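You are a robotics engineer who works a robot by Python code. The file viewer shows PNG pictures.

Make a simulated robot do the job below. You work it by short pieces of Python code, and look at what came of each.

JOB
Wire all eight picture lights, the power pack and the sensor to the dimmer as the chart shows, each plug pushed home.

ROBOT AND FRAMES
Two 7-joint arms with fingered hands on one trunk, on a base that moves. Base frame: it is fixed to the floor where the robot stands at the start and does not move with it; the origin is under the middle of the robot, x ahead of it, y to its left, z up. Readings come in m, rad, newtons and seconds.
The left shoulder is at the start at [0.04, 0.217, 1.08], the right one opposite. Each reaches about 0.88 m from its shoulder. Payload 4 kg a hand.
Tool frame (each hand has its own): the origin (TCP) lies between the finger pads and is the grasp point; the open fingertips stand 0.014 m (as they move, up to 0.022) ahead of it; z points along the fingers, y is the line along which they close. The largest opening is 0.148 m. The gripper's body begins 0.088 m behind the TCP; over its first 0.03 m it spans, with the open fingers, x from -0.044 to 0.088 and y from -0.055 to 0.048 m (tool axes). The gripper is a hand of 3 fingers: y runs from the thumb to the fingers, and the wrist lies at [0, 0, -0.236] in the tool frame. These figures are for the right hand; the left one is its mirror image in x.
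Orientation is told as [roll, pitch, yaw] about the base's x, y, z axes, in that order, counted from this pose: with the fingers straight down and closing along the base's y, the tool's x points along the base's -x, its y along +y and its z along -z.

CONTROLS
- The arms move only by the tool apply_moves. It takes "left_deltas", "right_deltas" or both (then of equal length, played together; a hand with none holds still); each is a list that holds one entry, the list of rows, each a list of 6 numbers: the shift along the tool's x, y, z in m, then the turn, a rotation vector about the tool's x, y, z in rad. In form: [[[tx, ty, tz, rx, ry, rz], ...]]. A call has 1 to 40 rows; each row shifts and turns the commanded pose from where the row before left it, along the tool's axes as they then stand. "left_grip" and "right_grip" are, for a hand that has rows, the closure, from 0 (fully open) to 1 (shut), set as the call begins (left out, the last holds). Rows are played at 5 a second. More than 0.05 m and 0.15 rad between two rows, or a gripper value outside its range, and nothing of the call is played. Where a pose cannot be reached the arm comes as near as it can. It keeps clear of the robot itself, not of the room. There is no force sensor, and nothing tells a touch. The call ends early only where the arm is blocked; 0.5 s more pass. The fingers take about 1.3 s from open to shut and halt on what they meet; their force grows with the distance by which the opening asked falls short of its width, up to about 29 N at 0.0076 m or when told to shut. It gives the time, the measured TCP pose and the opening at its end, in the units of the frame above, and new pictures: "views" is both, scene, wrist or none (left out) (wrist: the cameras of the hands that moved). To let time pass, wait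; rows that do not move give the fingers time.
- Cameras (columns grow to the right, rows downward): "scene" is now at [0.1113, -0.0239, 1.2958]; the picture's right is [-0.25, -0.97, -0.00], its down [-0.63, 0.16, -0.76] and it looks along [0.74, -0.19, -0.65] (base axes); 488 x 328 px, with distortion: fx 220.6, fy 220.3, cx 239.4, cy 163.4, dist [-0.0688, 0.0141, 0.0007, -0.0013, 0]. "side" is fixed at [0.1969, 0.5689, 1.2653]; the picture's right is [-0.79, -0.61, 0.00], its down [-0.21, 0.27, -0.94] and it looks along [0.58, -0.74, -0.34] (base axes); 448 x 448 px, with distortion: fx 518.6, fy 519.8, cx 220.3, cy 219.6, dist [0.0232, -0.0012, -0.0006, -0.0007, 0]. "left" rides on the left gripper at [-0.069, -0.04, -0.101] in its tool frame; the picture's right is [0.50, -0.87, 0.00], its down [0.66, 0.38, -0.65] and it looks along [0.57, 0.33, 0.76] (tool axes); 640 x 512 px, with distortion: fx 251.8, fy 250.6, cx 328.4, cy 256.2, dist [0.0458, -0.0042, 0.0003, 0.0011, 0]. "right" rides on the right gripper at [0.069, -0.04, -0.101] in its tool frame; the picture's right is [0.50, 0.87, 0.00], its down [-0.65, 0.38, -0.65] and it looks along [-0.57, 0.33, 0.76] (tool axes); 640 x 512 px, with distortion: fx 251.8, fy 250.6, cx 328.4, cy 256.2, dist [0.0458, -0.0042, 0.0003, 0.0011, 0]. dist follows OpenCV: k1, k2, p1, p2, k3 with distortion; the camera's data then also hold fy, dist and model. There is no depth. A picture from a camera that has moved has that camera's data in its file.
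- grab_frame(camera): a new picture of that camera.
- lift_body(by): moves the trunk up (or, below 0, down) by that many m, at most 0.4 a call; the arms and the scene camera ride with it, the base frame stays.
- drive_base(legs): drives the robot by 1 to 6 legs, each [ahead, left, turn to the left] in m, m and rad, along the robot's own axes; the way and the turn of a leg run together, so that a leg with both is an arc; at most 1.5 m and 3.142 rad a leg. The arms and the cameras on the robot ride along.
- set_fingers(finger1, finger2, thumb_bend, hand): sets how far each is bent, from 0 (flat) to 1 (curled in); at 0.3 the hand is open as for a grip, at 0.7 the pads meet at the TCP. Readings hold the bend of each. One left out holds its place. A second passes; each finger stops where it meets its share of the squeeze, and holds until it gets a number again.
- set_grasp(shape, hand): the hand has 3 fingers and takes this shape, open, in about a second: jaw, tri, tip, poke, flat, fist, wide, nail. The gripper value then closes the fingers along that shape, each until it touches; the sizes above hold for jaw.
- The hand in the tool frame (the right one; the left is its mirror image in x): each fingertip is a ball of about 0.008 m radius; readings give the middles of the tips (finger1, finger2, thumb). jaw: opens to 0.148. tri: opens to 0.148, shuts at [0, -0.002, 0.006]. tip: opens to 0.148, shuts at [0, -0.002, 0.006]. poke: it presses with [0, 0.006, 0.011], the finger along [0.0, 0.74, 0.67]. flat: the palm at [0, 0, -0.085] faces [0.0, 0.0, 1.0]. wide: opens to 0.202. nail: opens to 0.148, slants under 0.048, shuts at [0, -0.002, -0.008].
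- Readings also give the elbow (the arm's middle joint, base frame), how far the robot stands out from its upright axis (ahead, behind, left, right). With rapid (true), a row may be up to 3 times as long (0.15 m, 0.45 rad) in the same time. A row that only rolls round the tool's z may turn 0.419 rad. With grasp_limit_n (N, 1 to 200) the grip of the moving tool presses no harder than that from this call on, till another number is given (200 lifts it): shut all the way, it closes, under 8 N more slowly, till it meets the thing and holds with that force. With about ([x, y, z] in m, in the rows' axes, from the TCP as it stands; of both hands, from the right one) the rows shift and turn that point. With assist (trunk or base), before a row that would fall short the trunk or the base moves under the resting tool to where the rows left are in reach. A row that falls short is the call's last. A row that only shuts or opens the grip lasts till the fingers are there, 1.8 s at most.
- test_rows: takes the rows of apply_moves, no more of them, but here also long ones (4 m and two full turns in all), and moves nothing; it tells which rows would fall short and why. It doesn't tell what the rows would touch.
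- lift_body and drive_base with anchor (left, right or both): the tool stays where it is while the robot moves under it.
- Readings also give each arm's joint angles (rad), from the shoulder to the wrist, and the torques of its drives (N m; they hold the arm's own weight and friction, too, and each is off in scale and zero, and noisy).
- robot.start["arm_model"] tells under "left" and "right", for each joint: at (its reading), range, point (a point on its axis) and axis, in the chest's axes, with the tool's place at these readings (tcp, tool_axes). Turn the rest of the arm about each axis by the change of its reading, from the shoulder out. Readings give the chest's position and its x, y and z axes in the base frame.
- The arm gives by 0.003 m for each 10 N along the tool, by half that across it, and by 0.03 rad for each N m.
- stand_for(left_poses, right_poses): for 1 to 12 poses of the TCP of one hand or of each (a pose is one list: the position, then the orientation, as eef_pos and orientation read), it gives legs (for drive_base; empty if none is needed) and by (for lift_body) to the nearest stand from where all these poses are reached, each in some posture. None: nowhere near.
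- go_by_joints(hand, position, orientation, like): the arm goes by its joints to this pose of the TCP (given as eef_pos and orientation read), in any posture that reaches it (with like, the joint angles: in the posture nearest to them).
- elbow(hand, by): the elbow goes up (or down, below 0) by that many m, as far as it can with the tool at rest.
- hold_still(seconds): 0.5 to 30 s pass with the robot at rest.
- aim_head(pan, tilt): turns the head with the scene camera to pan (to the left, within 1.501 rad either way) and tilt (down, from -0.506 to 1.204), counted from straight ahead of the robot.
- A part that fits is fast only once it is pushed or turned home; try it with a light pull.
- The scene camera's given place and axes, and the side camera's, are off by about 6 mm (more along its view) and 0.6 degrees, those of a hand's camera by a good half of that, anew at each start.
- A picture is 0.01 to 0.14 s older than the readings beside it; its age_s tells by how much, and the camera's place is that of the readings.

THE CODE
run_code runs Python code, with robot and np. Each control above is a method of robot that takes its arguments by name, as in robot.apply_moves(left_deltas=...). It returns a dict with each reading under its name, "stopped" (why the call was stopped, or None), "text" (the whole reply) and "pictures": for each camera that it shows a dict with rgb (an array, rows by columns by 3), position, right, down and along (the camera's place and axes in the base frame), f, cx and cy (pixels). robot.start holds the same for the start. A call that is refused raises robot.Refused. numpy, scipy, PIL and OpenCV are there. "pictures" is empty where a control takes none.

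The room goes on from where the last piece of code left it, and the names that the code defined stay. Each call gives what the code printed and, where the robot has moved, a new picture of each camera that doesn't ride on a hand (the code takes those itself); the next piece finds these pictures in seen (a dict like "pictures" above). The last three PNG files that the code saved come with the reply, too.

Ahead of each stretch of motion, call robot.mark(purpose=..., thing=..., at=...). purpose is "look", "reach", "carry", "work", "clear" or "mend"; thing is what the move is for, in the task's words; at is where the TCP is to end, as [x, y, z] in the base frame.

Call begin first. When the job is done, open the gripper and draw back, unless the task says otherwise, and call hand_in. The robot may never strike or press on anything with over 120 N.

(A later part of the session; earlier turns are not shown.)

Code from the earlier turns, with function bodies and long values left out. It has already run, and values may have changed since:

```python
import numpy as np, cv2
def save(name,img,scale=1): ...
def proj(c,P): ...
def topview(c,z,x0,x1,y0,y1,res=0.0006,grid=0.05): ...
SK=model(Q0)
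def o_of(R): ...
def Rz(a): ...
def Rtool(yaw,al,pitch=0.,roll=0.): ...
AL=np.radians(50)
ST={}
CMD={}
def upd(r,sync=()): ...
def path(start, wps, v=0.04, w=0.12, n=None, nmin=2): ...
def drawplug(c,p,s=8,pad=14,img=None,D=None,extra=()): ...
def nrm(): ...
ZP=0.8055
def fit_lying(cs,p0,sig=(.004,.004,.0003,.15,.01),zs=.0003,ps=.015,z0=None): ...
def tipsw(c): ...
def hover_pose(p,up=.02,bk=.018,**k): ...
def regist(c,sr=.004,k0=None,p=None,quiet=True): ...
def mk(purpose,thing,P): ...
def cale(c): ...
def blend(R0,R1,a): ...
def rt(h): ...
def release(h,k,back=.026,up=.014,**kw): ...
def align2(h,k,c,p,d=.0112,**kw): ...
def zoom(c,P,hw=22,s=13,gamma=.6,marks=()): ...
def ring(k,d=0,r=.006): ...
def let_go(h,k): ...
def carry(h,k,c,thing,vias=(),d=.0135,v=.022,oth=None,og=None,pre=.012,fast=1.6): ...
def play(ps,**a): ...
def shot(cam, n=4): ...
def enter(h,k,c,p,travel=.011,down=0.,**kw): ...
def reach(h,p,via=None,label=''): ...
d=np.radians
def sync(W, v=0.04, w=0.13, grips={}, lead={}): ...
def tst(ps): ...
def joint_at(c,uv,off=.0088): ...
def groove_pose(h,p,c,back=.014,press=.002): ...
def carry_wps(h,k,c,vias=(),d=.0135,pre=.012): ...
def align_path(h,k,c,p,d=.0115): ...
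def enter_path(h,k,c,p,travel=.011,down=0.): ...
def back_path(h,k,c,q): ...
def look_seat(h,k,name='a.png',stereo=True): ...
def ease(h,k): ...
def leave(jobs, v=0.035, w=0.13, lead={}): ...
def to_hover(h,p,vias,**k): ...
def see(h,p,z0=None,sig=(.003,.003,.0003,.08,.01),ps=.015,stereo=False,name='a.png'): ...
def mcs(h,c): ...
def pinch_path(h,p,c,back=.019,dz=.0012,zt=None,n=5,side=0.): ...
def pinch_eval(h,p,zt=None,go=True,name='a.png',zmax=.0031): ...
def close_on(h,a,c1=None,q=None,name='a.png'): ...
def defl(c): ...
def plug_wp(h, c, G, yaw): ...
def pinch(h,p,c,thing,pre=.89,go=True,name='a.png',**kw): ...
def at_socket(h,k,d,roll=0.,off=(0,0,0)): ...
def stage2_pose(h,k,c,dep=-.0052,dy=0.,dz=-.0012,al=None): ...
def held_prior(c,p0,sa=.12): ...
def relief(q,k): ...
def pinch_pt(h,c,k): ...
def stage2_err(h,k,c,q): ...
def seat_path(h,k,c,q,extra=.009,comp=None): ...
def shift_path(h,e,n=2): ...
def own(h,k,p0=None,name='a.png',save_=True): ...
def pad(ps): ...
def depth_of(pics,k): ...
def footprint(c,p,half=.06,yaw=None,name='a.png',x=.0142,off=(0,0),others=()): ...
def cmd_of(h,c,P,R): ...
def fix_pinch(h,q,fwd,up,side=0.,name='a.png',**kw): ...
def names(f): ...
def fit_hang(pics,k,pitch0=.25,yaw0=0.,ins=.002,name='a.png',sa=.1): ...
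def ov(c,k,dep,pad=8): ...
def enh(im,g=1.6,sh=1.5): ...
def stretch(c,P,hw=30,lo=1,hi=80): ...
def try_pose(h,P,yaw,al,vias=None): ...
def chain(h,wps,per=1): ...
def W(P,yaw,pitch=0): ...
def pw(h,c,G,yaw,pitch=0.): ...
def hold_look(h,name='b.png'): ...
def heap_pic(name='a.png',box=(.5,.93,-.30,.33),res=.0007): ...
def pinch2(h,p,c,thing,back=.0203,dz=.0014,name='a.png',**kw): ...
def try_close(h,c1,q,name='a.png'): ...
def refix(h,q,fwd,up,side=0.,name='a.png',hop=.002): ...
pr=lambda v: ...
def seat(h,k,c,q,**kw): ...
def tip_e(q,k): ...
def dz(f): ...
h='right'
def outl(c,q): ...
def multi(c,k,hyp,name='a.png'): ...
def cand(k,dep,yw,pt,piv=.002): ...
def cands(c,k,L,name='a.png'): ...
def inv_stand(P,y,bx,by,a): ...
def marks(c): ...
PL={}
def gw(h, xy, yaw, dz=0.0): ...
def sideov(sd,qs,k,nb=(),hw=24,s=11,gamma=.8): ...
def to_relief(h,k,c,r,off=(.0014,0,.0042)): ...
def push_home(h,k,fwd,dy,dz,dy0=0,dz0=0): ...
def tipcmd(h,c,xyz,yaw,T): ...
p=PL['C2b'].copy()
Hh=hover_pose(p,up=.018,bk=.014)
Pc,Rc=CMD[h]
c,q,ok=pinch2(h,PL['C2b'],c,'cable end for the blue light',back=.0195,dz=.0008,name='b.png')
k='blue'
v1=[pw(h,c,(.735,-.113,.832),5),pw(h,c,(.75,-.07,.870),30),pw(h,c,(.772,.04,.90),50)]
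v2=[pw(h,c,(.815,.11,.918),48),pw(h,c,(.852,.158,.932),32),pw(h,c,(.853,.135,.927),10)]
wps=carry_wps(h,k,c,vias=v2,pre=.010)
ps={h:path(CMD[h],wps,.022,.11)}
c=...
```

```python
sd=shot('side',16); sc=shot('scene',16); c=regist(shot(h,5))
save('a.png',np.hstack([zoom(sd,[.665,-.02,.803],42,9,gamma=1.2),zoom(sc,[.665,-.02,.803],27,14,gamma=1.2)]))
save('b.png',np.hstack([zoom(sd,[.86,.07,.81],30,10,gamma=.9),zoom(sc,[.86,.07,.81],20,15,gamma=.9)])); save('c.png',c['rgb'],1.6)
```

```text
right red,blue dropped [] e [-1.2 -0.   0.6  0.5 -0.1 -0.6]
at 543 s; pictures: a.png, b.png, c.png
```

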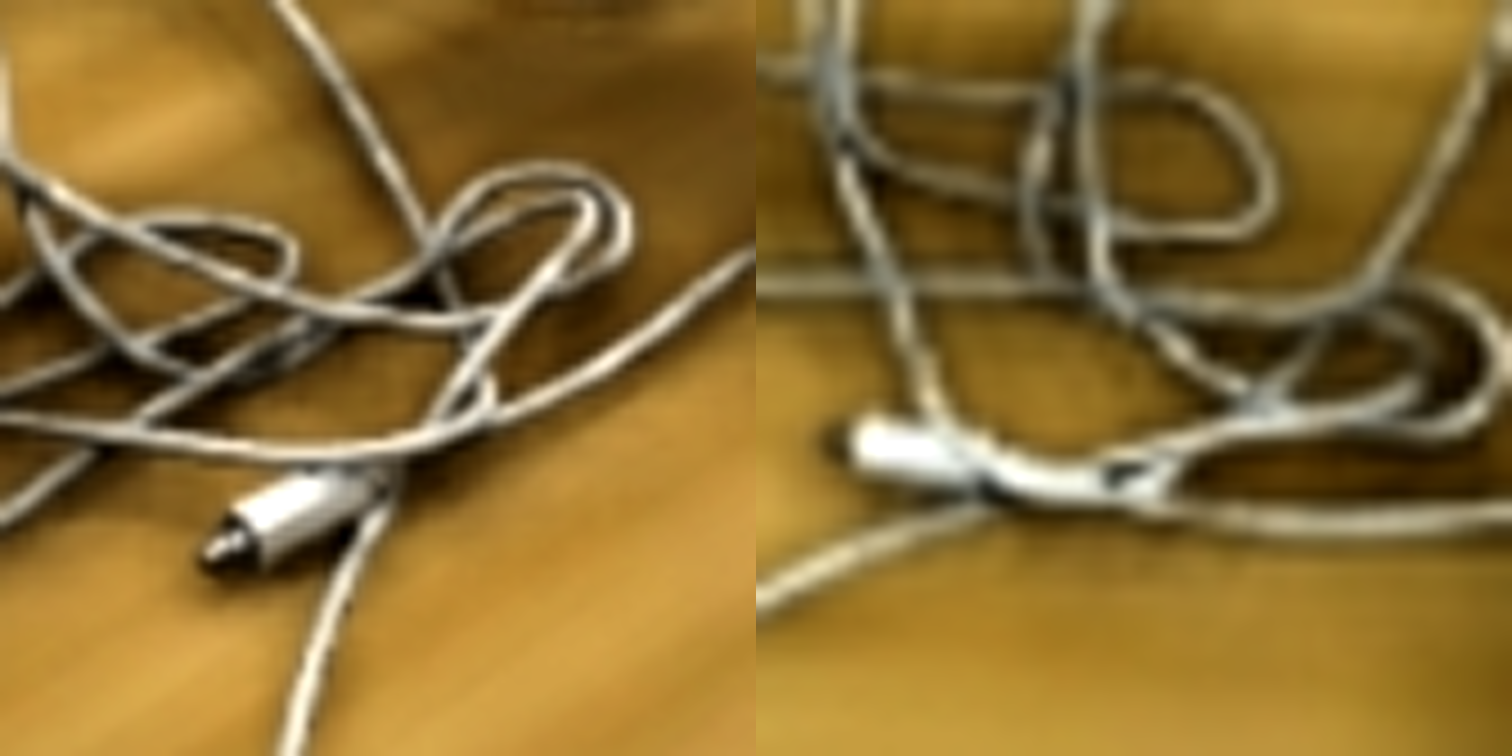

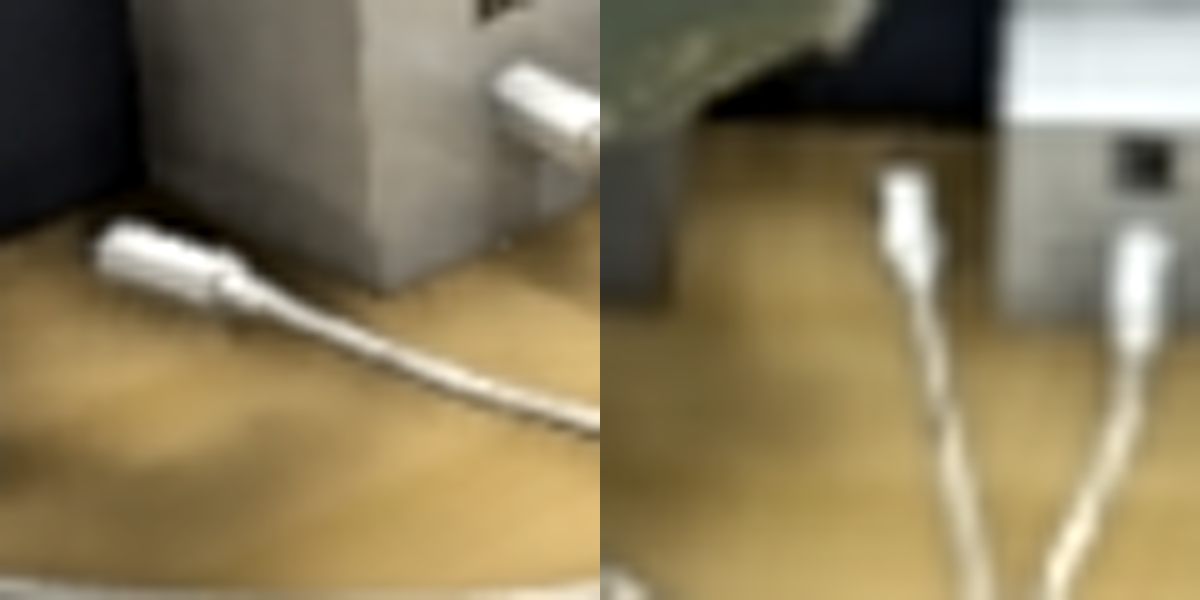

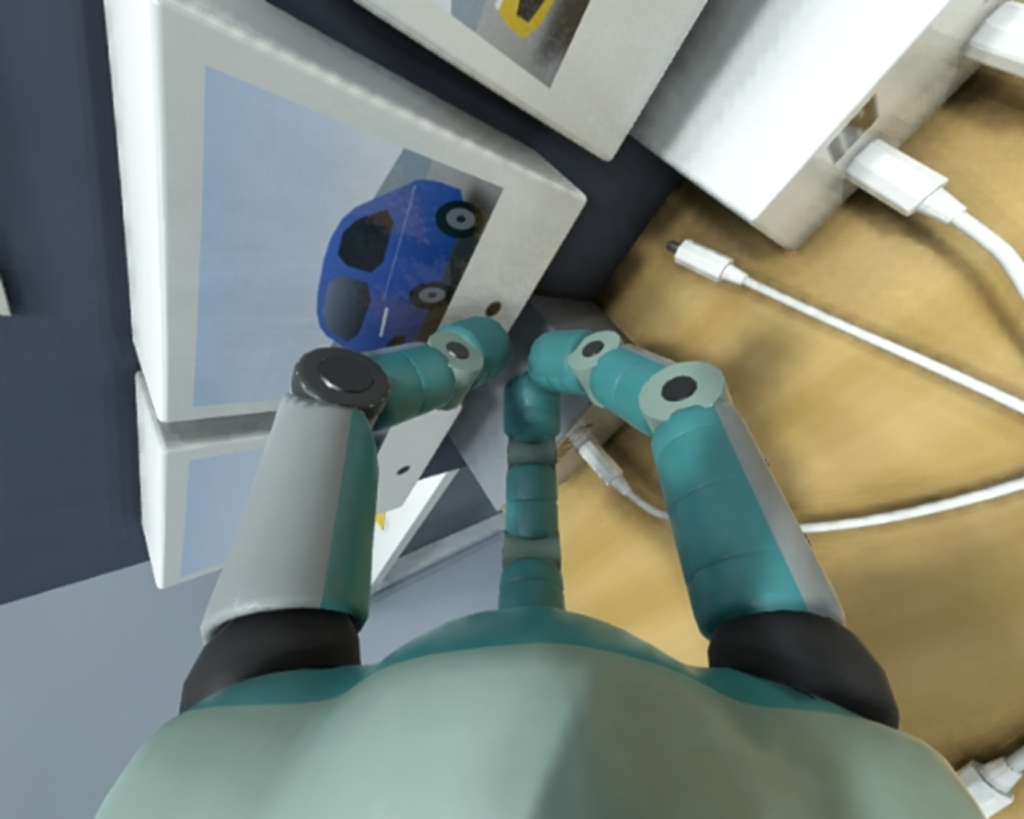

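```python
PL['C2b'],cs=fit_lying([c,sd],np.array([.908,.071,ZP,d(8),0]),sig=(.006,.006,.0003,.12,.01)); p=PL['C2b']
save('a.png',np.hstack([drawplug(cs[0],p,pad=20),cv2.resize(topview(cale(c),.802,.76,.94,-.02,.16,res=.0003,grid=.02),(560,560))]))
T=np.array(ST['right_fingertips'])[:2].mean(0); print(T,rt(h))
G=p[:3]-.062*Rz(p[3])[:,0]; print(np.round(G,4))
```

```text
edges [122, 45] sd mm [0.19 0.08 0.27] deg [0.2 0.7]
front [0.9084 0.0754 0.8055] yaw 9.8 pitch -0.2
[-0.0001  0.0047  0.0069] r [12.  11.9] t [1.3 1.7] z [6.8 6.9]
[0.8473 0.0649 0.8055]
at 543 s; pictures: a.png
```

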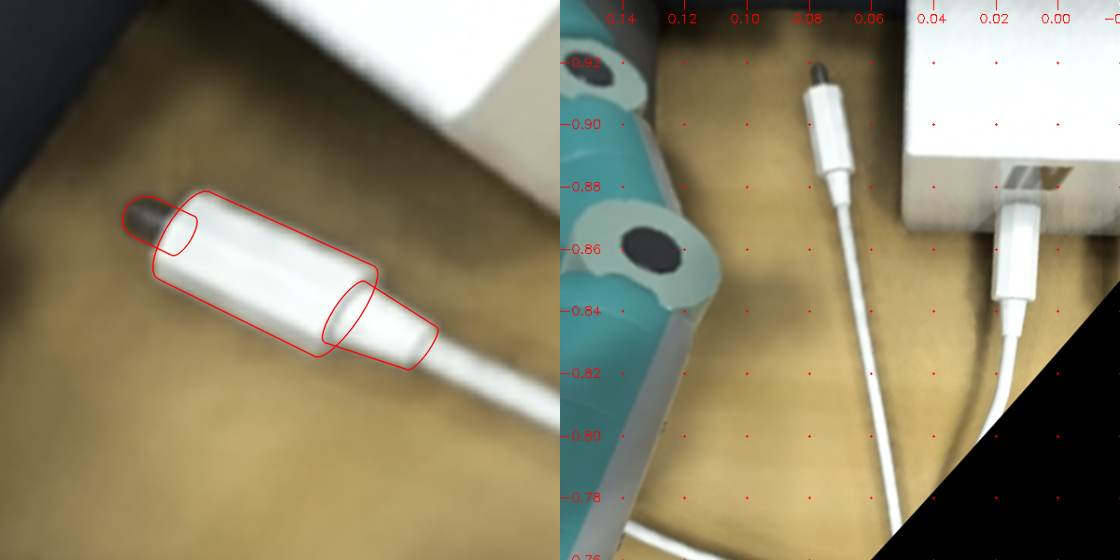

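```python
T=np.array([0,.0021,.0049]); E=tipcmd(h,c,(.838,.0615,.8083),-15,T); mc=mcs(h,c); E=(E[0]+mc*[.7,.7,1],E[1]); Pc,Rc=CMD[h]
mk('mend','dropped cable end for the blue light: draw it out of the gap',E[0])
ps={h:path(CMD[h],[(Pc+[-.03,-.012,-.015],blend(Rc,E[1],.3)),(E[0]+[-.008,.004,.03],E[1]),(E[0]+[-.002,0,.01],E[1]),E],.02,.1)}
if tst(ps):
    play(ps); c=regist(shot(h,4)); print(np.round(tipsw(c),4),np.round(mcs(h,c)*1e3,1),rt(h))
    save('a.png',np.hstack([zoom(c,[.845,.062,.803],70,4,gamma=.9),cv2.resize(c['rgb'],(700,560))]))
```

```text
10 rows: every row is in reach
right fingertips at the last pose, as now bent (base frame): [[0.835, 0.055, 0.806], [0.838, 0.067, 0.806], [0.85, 0.057, 0.821]]
  right t=545.3 m-c [0.1 1.6 2.1] q [ 1.49  0.27 -2.07  1.66  1.22 -1.83 -0.36]
   right red dropped [] e [-0.5 -0.2 -0.5 -0.1 -1.   0.5]
[[0.8351 0.0586 0.8071]
 [0.8381 0.0701 0.8086]
 [0.8491 0.0608 0.822 ]] [ 0.   3.  -0.4] r [6.6 6.8] t [-0.5  0.9] z [4.9 3.9]
at 546 s; pictures: scene, side, a.png
```

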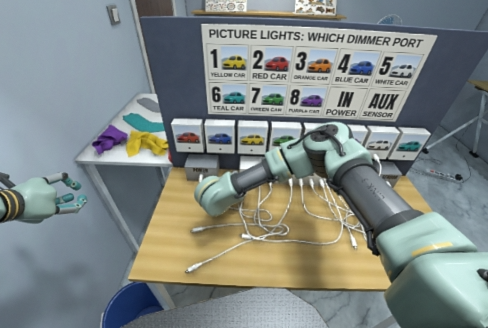

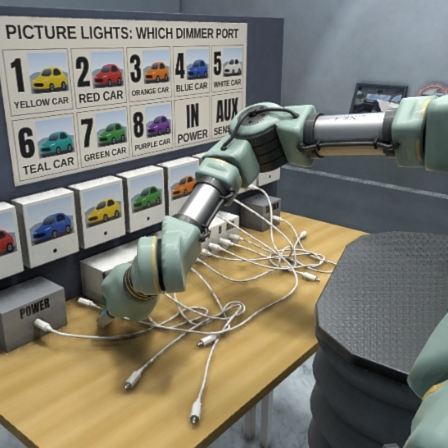

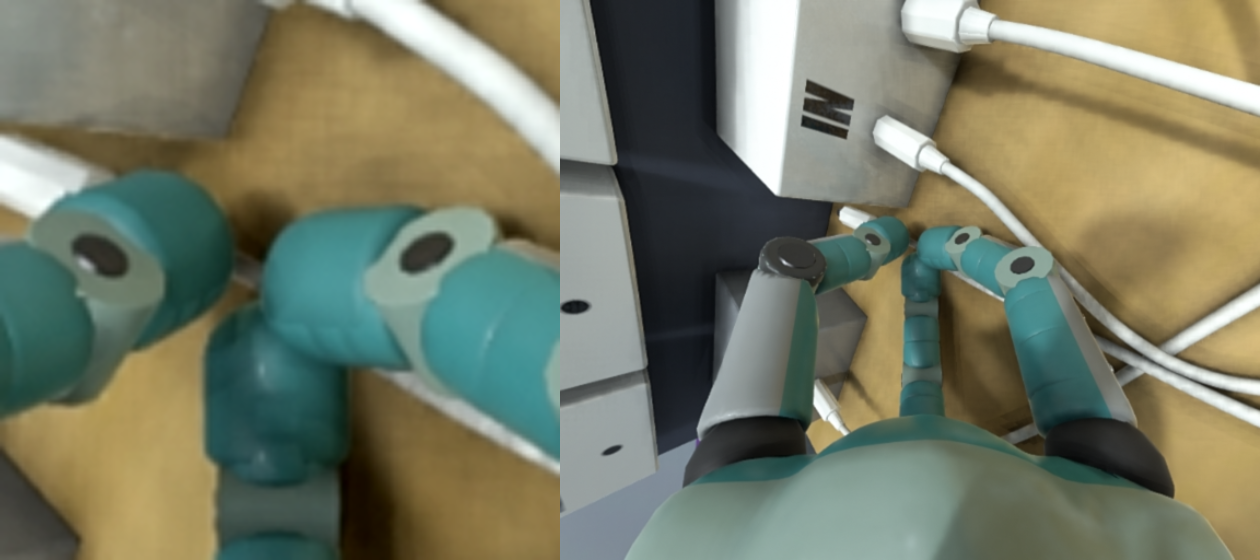

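```python
Pc,Rc=CMD[h]
play({h:path(CMD[h],[(Pc+[-.025,.010,-.0006],Rc),(Pc+[-.056,.033,-.0006],Rc)],n=7)})
c=regist(shot(h,4)); p2_=np.array([.852,.098,ZP,d(3),0])
PL['C2b'],cs=fit_lying([c],p2_,sig=(.006,.008,.0003,.2,.02),ps=.05)
save('b.png',np.hstack([drawplug(cs[0],PL['C2b'],pad=24),cv2.resize(c['rgb'],(700,560))])); sc,sd=heap_pic(box=(.52,.92,-.25,.27),res=.0006)
```

```text
right t=547.5 m-c [ 2.5 -0.9  0.8] q [ 1.48  0.17 -2.08  1.74  1.36 -2.02 -0.13]
   right red dropped [] e [-0.3 -0.2 -0.3  0.2 -0.6  0.4]
   edges [119] sd mm [0.45 0.14 0.29] deg [0.5 0.7]
front [0.8565 0.0776 0.8054] yaw -14.2 pitch 0.2
at 548 s; pictures: scene, side, b.png, a.png
```

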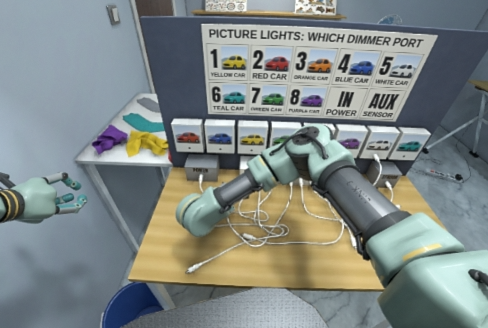

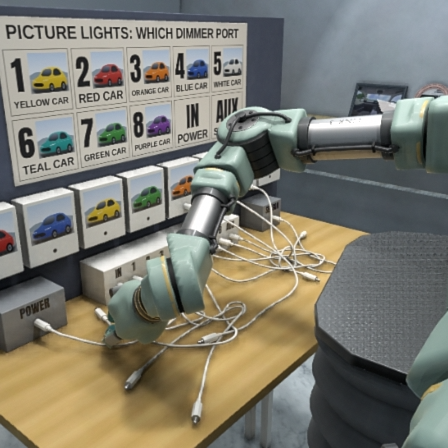

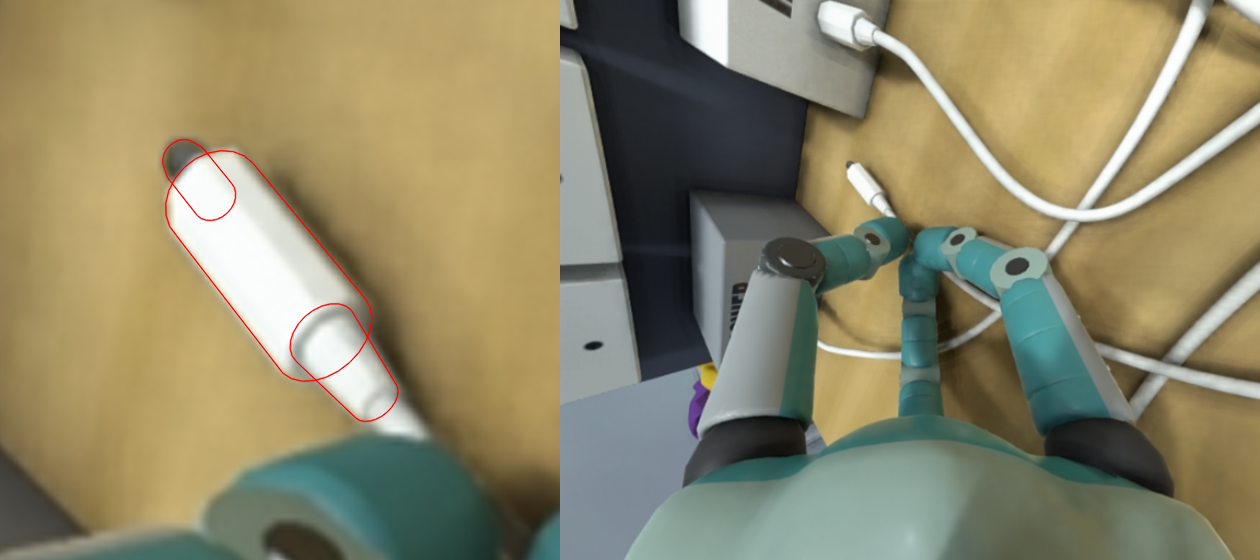

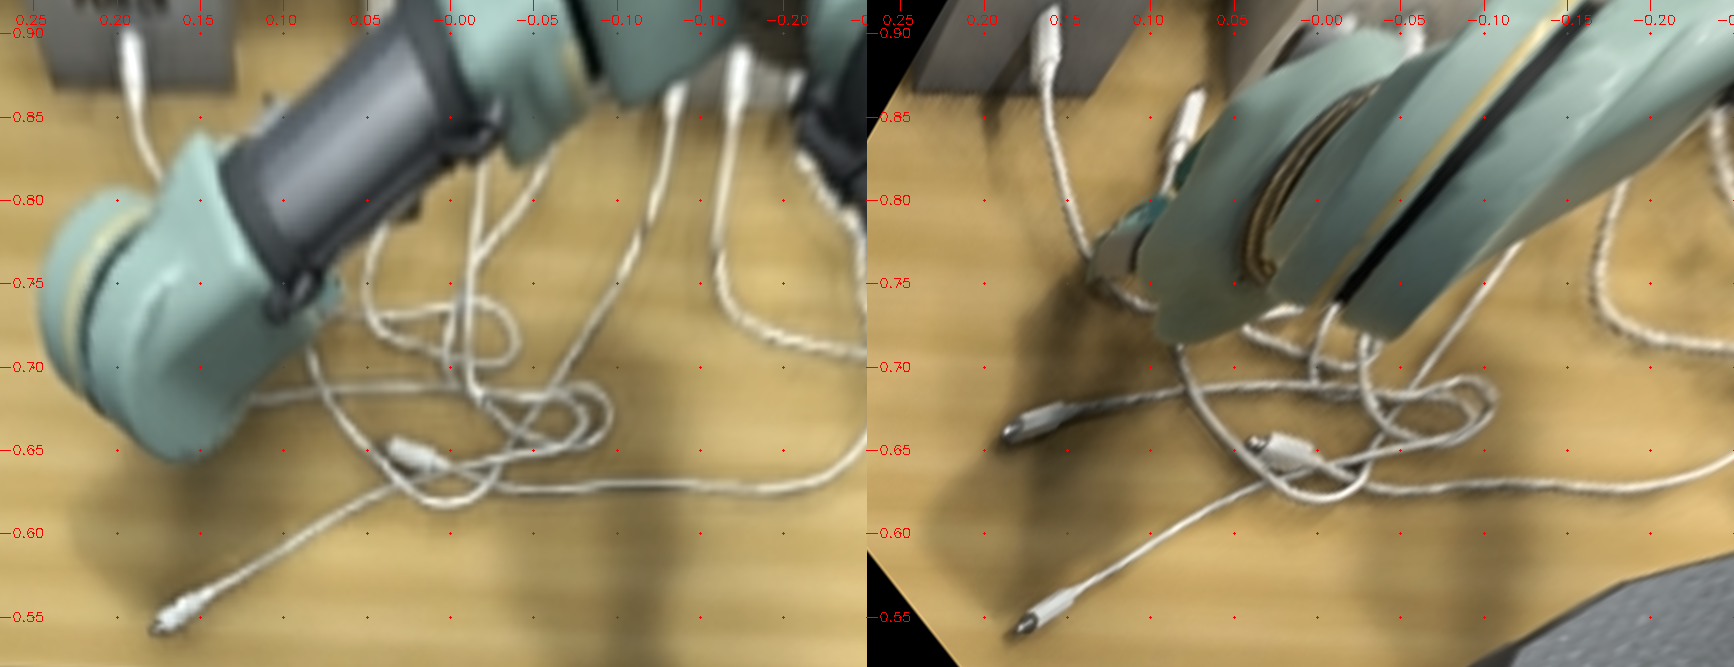

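```python
p=PL['C2b'].copy(); p[2]=ZP; p[4]=0; Hh=hover_pose(p,up=.018,bk=.014); Pc,Rc=CMD[h]
mk('reach','cable end for the blue light',Hh[0])
play({h:path(CMD[h],[(Pc+[.003,0,.012],Rc),Hh],n=5)},right_grip=.886); c,PL['C2b']=see(h,p,sig=(.004,.004,.0003,.12,.01))
sd=shot('side',16); sc=shot('scene',16)
save('b.png',np.hstack([zoom(sd,[.65,-.02,.803],38,10,gamma=1.2),zoom(sc,[.65,-.02,.803],27,14,gamma=1.2)[:760,:756].repeat(1,0) if False else cv2.resize(zoom(sc,[.65,-.02,.803],27,14,gamma=1.2),(760,760))]))
```

```text
right t=549.3 m-c [1.3 0.4 0.5] q [ 1.52  0.23 -2.04  1.67  1.28 -1.89 -0.35]
   right red,blue dropped [] e [ 0.3 -1.1 -1.7  0.2 -0.1 -0.4]
   edges [95] sd mm [0.33 0.14 0.32] deg [0.4 0.7]
front [0.8629 0.0828 0.8054] yaw -5.4 pitch 0.2
at 549 s; pictures: scene, side, a.png, b.png
```

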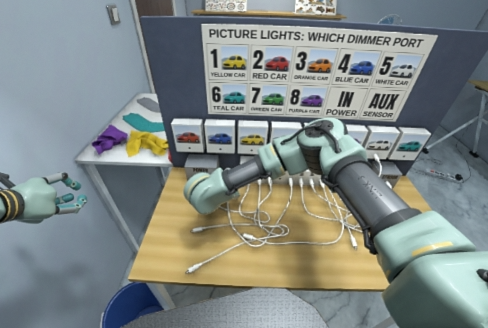

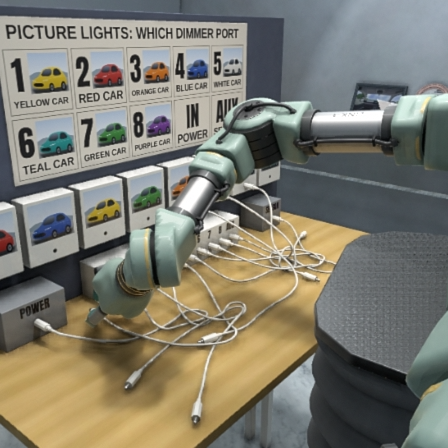

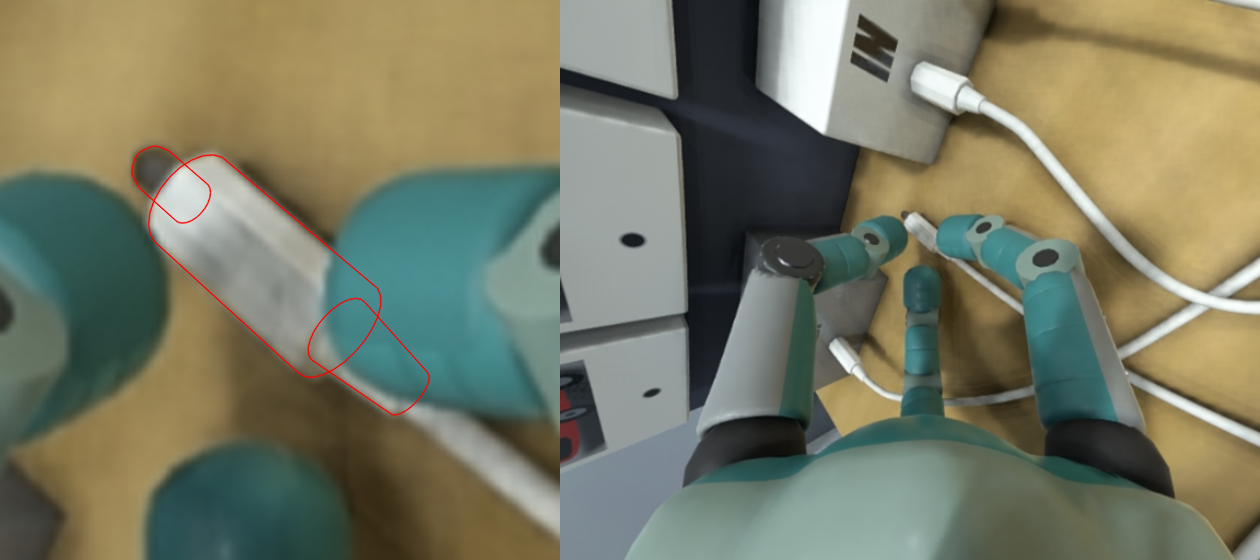

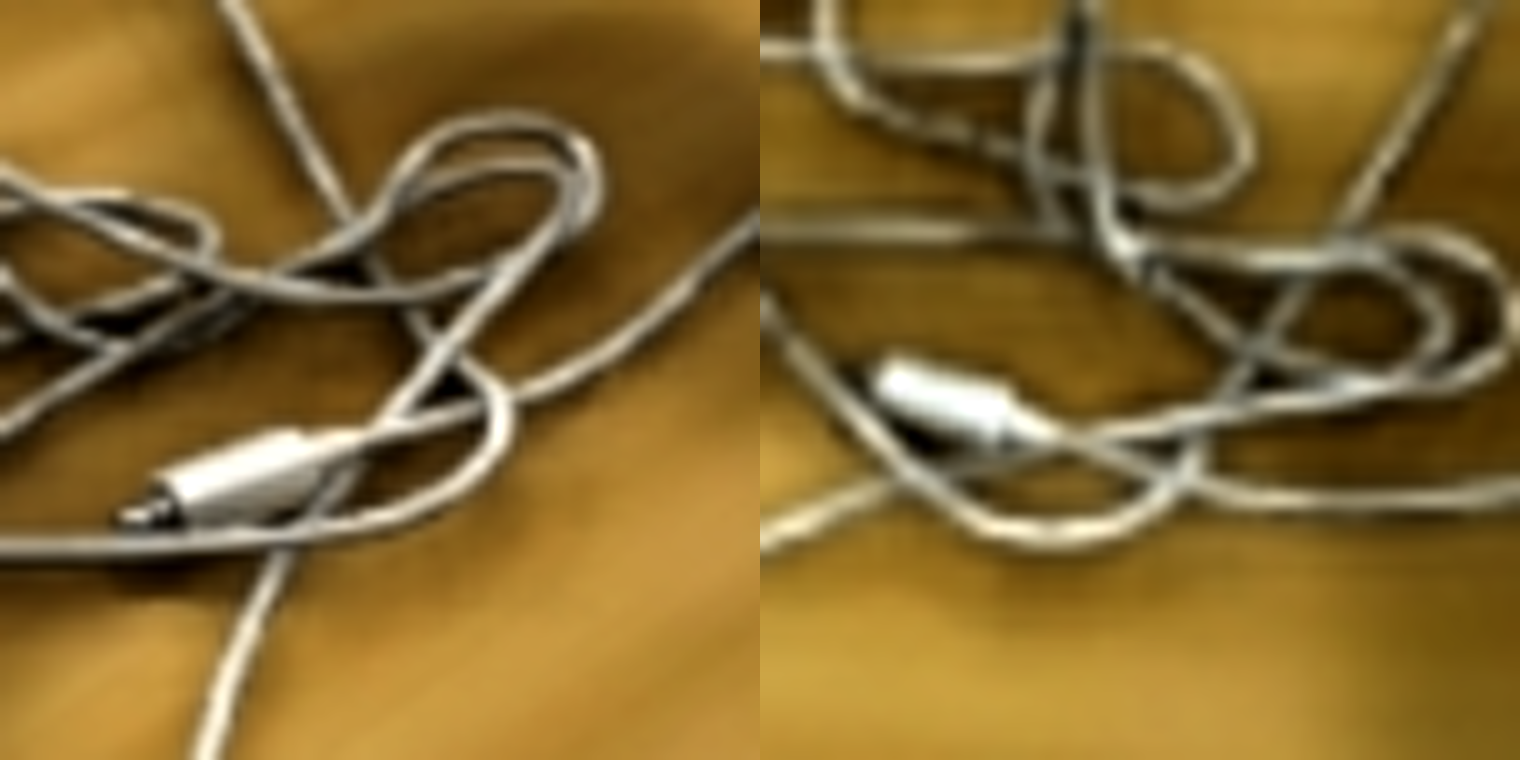

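```python
c,q,ok=pinch2(h,PL['C2b'],c,'cable end for the blue light',back=.0195,dz=.0008); print(ok)
```

```text
settled m-c [ 1.7  2.7 -2.1]
  right t=550.8 m-c [-0.4  0.1  2.2] q [ 1.48  0.3  -2.05  1.67  1.06 -1.69 -0.54]
   right red dropped [] e [-0.3  0.1 -0.3 -0.2 -0.6 -0. ]
   edges [103] sd mm [0.25 0.18 0.28] deg [0.4 0.6]
front [0.8636 0.0852 0.8056] yaw -5.0 pitch 0.1
  settled m-c [-0.2  1.5  0.9]
  right before squeeze: behind 20.6 side -0.3 tips above axis 1.0 defl 1.6 yaw err -0.4
  NOT squeezed
   tips [[11.8, 2.0, 7.0], [-11.1, 2.9, 7.7], [-0.2, -16.8, 6.0]]
   right red dropped [] e [ 0.2 -0.9  0.6  0.9  0.8  0.7]
   edges [86] sd mm [0.37 0.25 0.45] deg [0.6 0.9]
front [0.8663 0.0838 0.8055] yaw -5.3 pitch 0.5 | ahead 19.1 side 0.1 up -2.7 | alpha 49.9 yaw-in-hand -0.1
  after squeeze: defl 3.4
   r [11.2 11.1] t [4.2 3. ] z [7.  7.7]
True
at 552 s; pictures: scene, side, a.png
```

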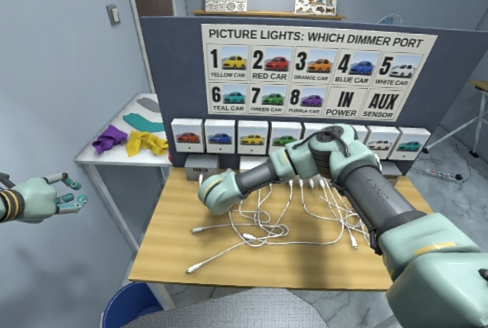

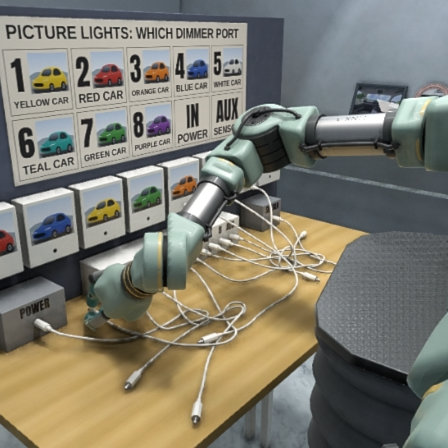

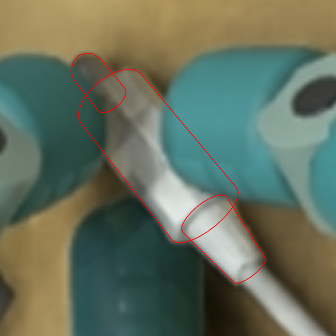

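```python
wps=[pw(h,c,(.836,.09,.832),0),pw(h,c,(.80,.14,.858),25),pw(h,c,(.74,.205,.866),55),pw(h,c,(.665,.24,.850),80),pw(h,c,(.612,.245,.818),93),pw(h,c,(.605,.245,.8078),95)]
mk('carry','cable end for the blue light: lay it clear of the yellow light cable',wps[-1][0])
ps={h:path(CMD[h],wps,.03,.135)}
if tst(ps):
    play(ps); c,q=hold_look(h); sc,sd=heap_pic(box=(.52,.88,-.2,.32),res=.0006)
```

```text
16 rows: every row is in reach
right fingertips at the last pose, as now bent (base frame): [[0.618, 0.245, 0.81], [0.595, 0.243, 0.81], [0.604, 0.256, 0.826]]
  right t=555.6 m-c [ 1.3 -0.2  1.3] q [ 1.61  0.33 -2.24  1.92  0.3  -0.26 -1.81]
   right  dropped [] e [0. 0. 0. 0. 0. 0.]
   edges [93] sd mm [0.3  0.32 0.45] deg [0.6 1. ]
front [0.6036 0.2644 0.805 ] yaw 94.5 pitch 0.5 | ahead 20.5 side 0.5 up -3.9 | alpha 49.1 yaw-in-hand 0.4
  defl 1.9 r [12.4 12. ] t [1.5 2.8] z [6.6 7.1] tau [16.2 -0.6  5.3  0.4 -0.2  0.2 -0.1]
at 556 s; pictures: scene, side, b.png, a.png
```

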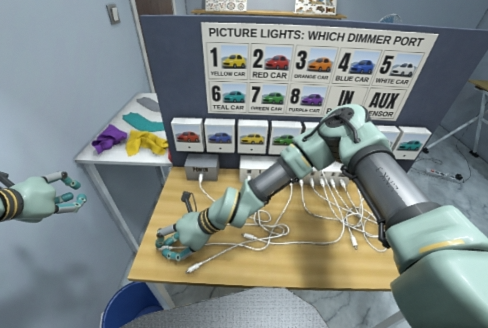

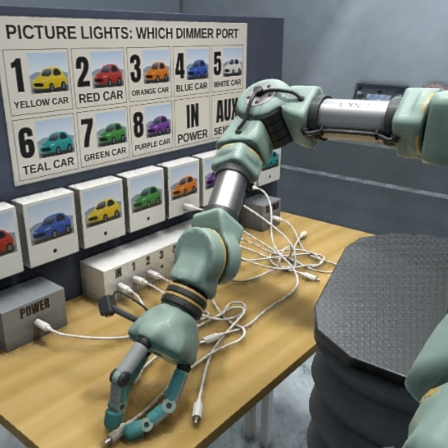

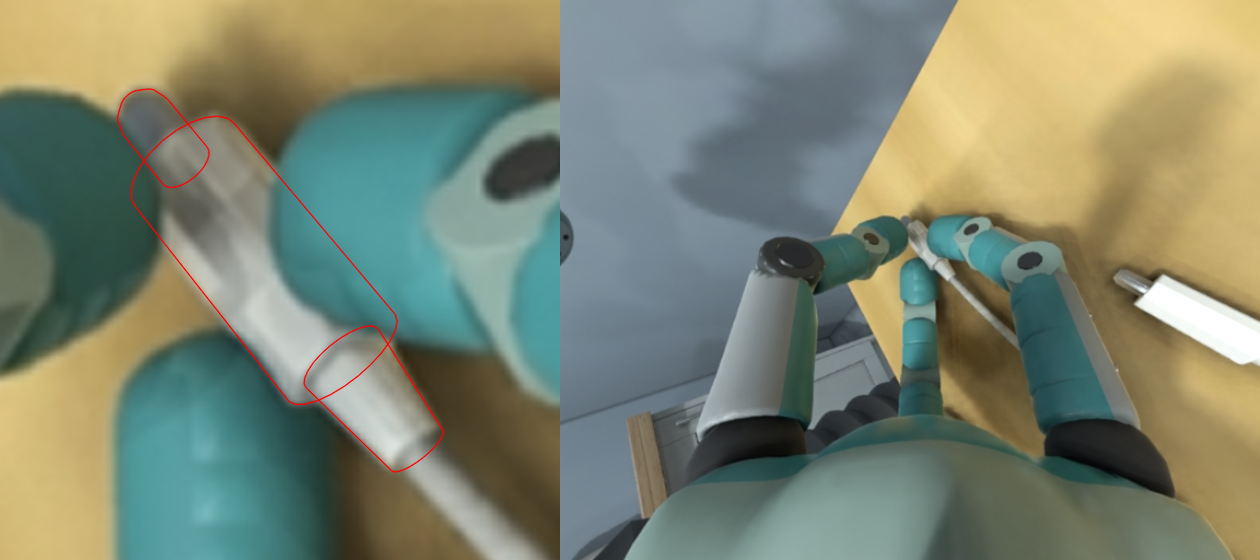

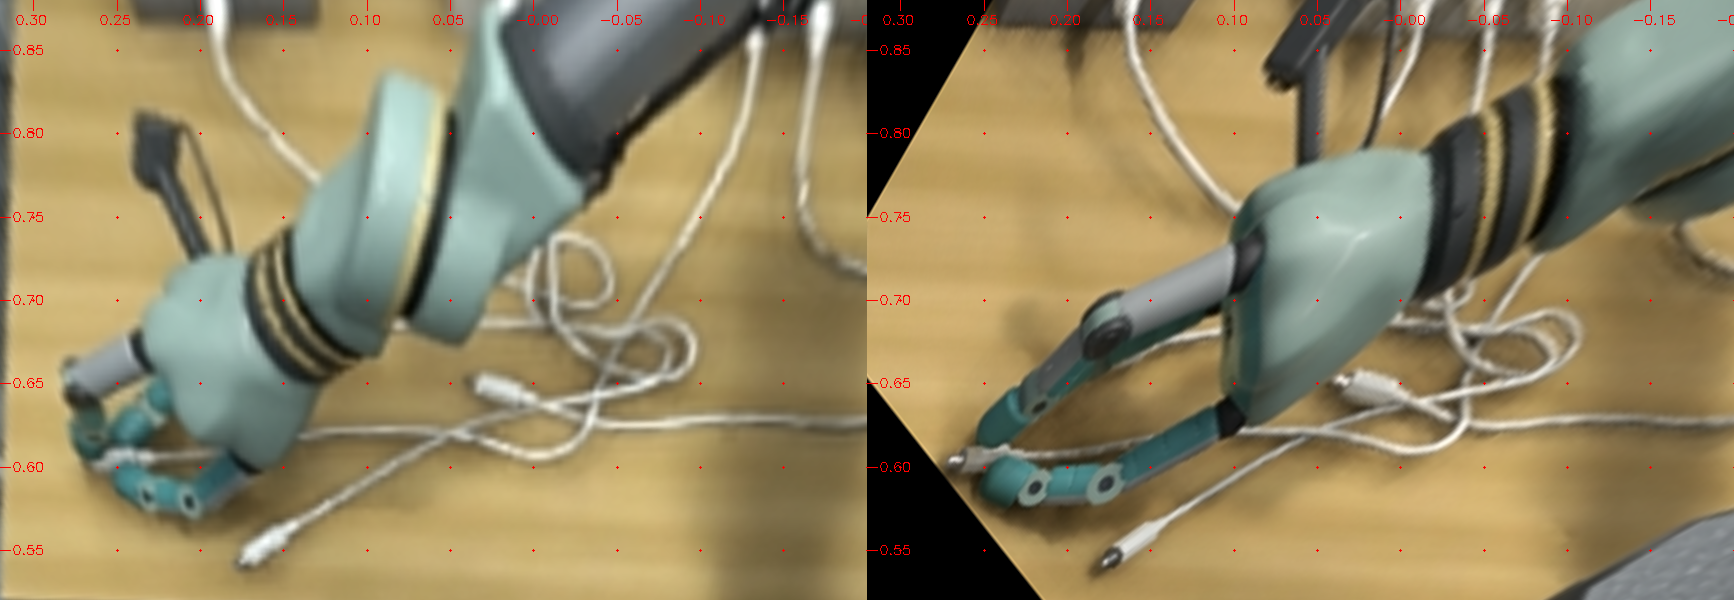

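```python
PL['C2b']=q
def cable_pt(pics,x0,y,axis='x',z=.8018,half=.012):
    out=[]
    for c_ in pics:
        t=np.linspace(-half,half,49); P=np.array([[x0+a,y+b,z] if axis=='x' else [x0+b,y+a,z] for a in t for b in(-.003,0,.003)]); u=proj(cale(c_),P).astype(np.float32)
        v=cv2.remap(c_['rgb'][:,:,2].astype(np.float32),u[:,0].reshape(-1,1),u[:,1].reshape(-1,1),cv2.INTER_CUBIC).reshape(-1,3).mean(1); v=np.clip(v-(v.max()+np.median(v))/2,0,None); out.append((v*t).sum()/v.sum()+(x0 if axis=='x' else y))
    return np.round(out,4)
print([cable_pt([sc,sd],.627,y) for y in(-.06,-.08,-.12)])
Pc,Rc=CMD[h]; T=np.array([0,.0021,.0049]); R=Rtool(d(90),AL); Hh=(np.array([.625,-.082,.828])-R@T,R)
wps=[(Pc+[.002,-.006,.024],Rc),(np.array([.615,.08,.86]),blend(Rc,R,.5)),Hh]
ps={h:path(CMD[h],wps,.04,.12)}
if tst(ps) and chain(h,wps+[(Hh[0]+[0,0,-.02],R),(Hh[0]+[-.015,-.14,-.02],R),(Hh[0]+[-.015,-.06,-.02],R)])['text'].startswith('every'):
    mk('clear','cable end for the blue light',Pc+[0,0,.025]); play({h:[(Pc+[0,0,.0005],Rc)]},right_grip=.862)
    mk('reach','cable end for port 3',Hh[0]); play(ps); upd(robot.set_fingers(finger1=.725,finger2=.725,thumb_bend=.63,hand=h))
    c=regist(shot(h,4)); save('a.png',np.hstack([cv2.resize(topview(cale(c),.802,.57,.71,-.10,.06,res=.00025,grid=.02),(640,560)),cv2.resize(c['rgb'],(700,560))])); print(np.round(mcs(h,c)*1e3,1))
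```

```text
[array([0.6275, 0.6287]), array([0.6281, 0.6298]), array([0.6313, 0.6334])]
11 rows: every row is in reach
right fingertips at the last pose, as now bent (base frame): [[0.639, -0.083, 0.824], [0.616, -0.083, 0.824], [0.627, -0.07, 0.841]]
6 every row is in reach
  right t=557.1 m-c [ 1.2 -0.2  1.1] q [ 1.61  0.33 -2.24  1.92  0.3  -0.26 -1.81]
  right t=560.2 m-c [ 2.3 -1.9 -0.9] q [ 1.78  1.27 -2.46  2.08 -0.76  0.4  -1.6 ]
   right  dropped [] e [0. 0. 0. 0. 0. 0.]
[ 1.8  0.2 -2.2]
at 562 s; pictures: scene, side, a.png
```

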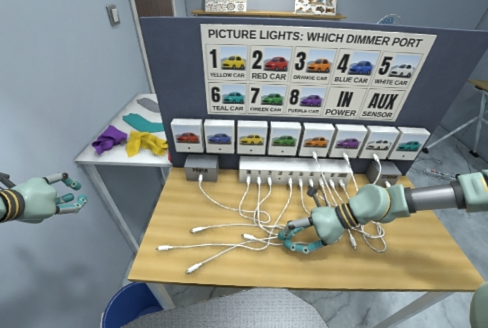

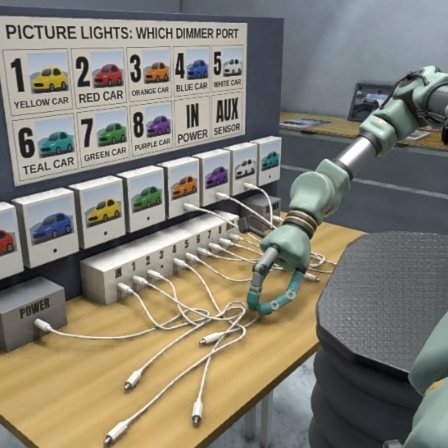

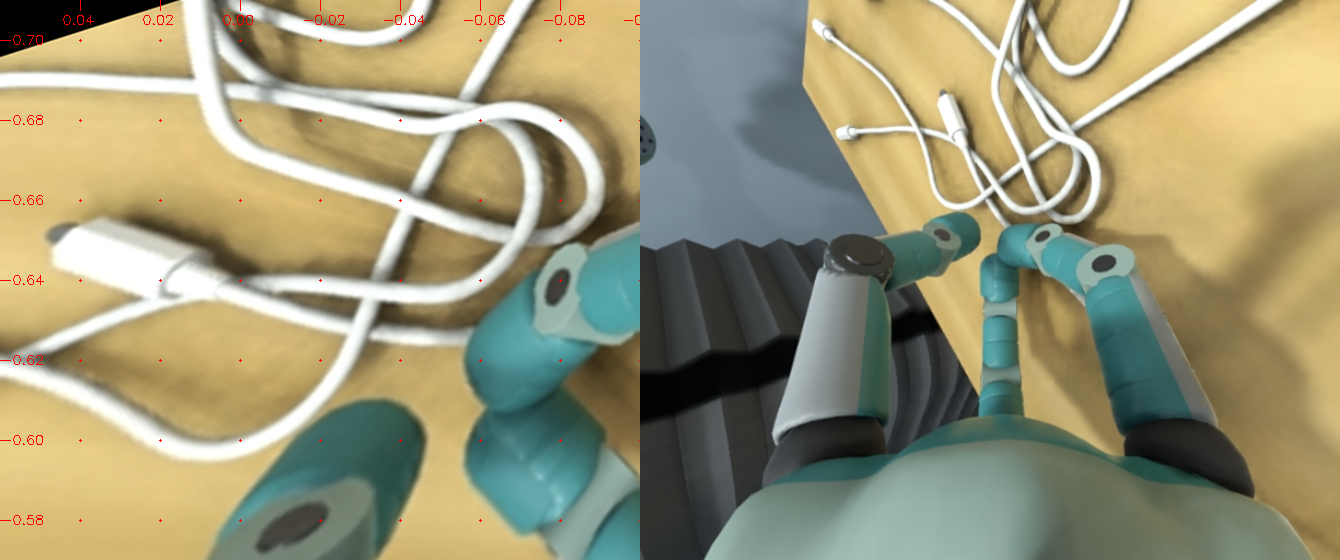

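```python
T=np.array(ST['right_fingertips'])[:2].mean(0); mc=mcs(h,c); E=tipcmd(h,c,(.6278,-.082,.8083),90,T); E=(E[0]+mc*[.6,.6,.8],E[1])
play({h:path(CMD[h],[E],n=3)}); c=regist(shot(h,3)); print(np.round(tipsw(c),4),np.round(mcs(h,c)*1e3,1))
Pc,Rc=CMD[h]; mk('work','cable end for port 3: draw it out',Pc+[-.012,-.10,0])
ps={h:path(CMD[h],[(Pc+[0,-.04,-.0006],Rc),(Pc+[-.008,-.10,-.0006],Rc)],.013,.1)}
if tst(ps):
    play(ps); c=regist(shot(h,4)); save('a.png',np.hstack([cv2.resize(topview(cale(c),.802,.57,.71,-.17,-.01,res=.00025,grid=.02),(640,560)),cv2.resize(c['rgb'],(700,560))])); print(np.round(tipsw(c),4))
```

```text
right t=563.0 m-c [ 1.1 -0.9 -0.2] q [ 1.66  1.27 -2.36  2.06 -0.8   0.39 -1.58]
   right  dropped [] e [0. 0. 0. 0. 0. 0.]
[[ 0.6344 -0.083   0.8079]
 [ 0.6209 -0.0822  0.8067]
 [ 0.6283 -0.0663  0.8248]] [ 0.6 -0.5 -1.4]
10 rows: every row is in reach
right fingertips at the last pose, as now bent (base frame): [[0.627, -0.183, 0.808], [0.614, -0.183, 0.807], [0.621, -0.167, 0.824]]
  right t=565.5 m-c [ 2.1  0.2 -1. ] q [ 1.53  1.52 -2.18  1.92 -0.85  0.76 -1.88]
   right  dropped [] e [0. 0. 0. 0. 0. 0.]
[[ 0.6246 -0.1825  0.8082]
 [ 0.6122 -0.1827  0.8082]
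 [ 0.6194 -0.166   0.8239]]
at 566 s; pictures: scene, side, a.png
```

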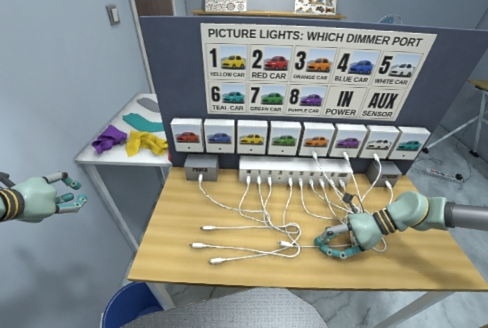

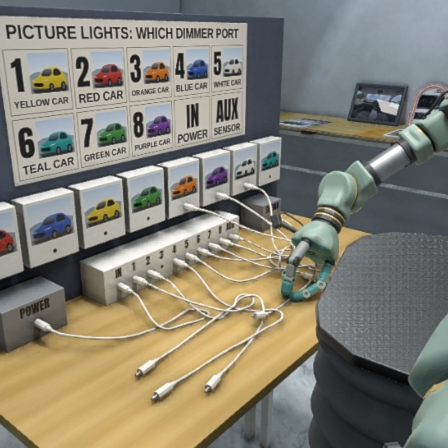

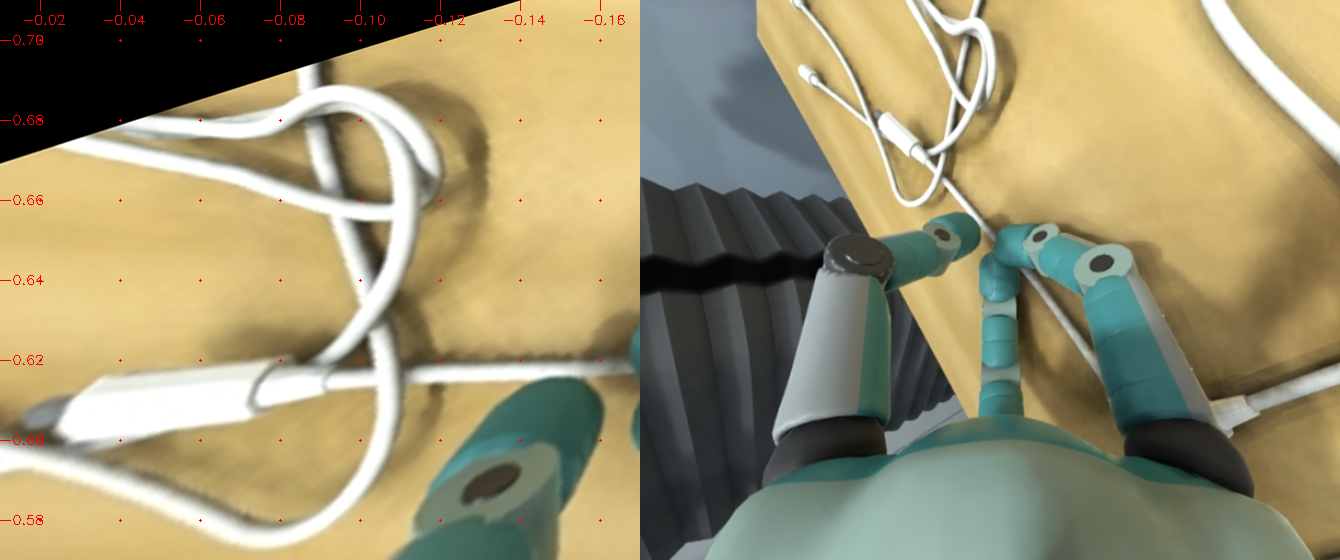

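```python
sd=shot('side',12); sc=shot('scene',12)
save('a.png',np.hstack([topview(cale(x),.803,.53,.72,-.14,.12,res=.0004,grid=.02) for x in(sc,sd)])); save('b.png',topview(cale(c),.804,.54,.70,-.10,.08,res=.00025,grid=.02))
print(ST['left_bend'],CMD['left'][0],o_of(CMD['left'][1]))
```

```text
[0.65, 0.65, 0.66] [0.6647 0.4708 0.95  ] [-0.8727 -0.      1.483 ]
at 566 s; pictures: a.png, b.png
```

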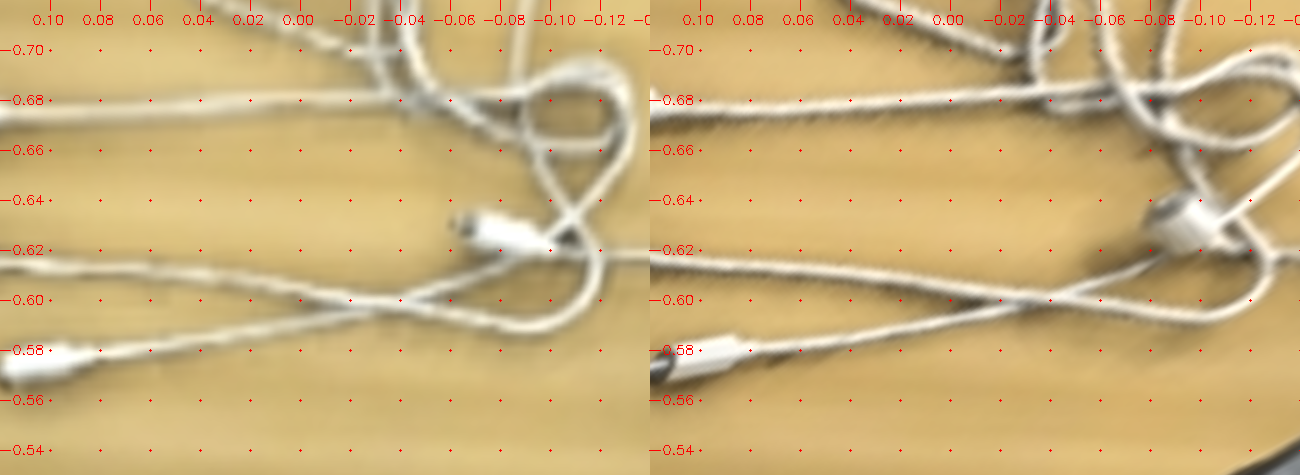

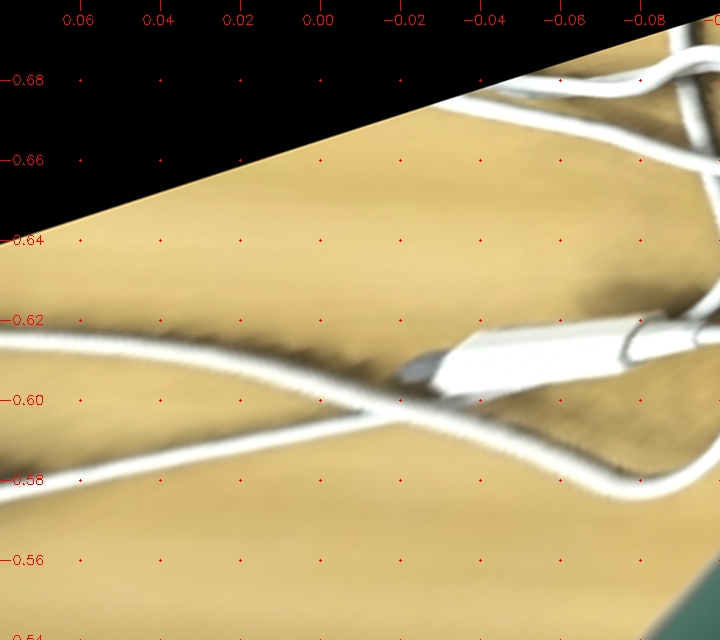

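```python
T=np.array([0,.0021,.0049]); RL=Rtool(d(-82),AL); Hh=(np.array([.600,-.016,.832])-RL@T,RL); Pc,Rc=CMD['left']
wps=[(np.array([.635,.27,.905]),blend(Rc,RL,.55)),(np.array([.603,.05,.855]),RL),Hh]
ps={'left':path(CMD['left'],wps,.045,.13)}; mk('reach','cables at the knot: pin them',Hh[0])
if tst(ps):
    play(ps,left_grip=.99); upd(robot.set_fingers(finger1=.725,finger2=.725,thumb_bend=.60,hand='left'))
    cl=regist(shot('left',4)); print(np.round(tipsw(cl),4),np.round(mcs('left',cl)*1e3,1),ST['left_elbow'])
    save('a.png',np.hstack([cv2.resize(topview(cale(cl),.805,.55,.69,-.14,.02,res=.00025,grid=.02),(640,560)),cv2.resize(cl['rgb'],(700,560))]))
```

```text
14 rows: every row is in reach
left fingertips at the last pose, as now bent (base frame): [[0.615, -0.011, 0.825], [0.585, -0.016, 0.825], [0.603, -0.03, 0.845]]
  left t=571.9 m-c [ 0.4  0.9 -0.6] q [ 1.64  0.16 -2.21  1.91  0.85 -0.13 -2.46]
   left  dropped [] e [0. 0. 0. 0. 0. 0.]
[[ 0.608  -0.0152  0.8304]
 [ 0.5938 -0.0164  0.8303]
 [ 0.6032 -0.0343  0.8512]] [ 0.4  0.4 -1.9] [0.5278, 0.3911, 1.1564]
at 573 s; pictures: scene, side, a.png
```

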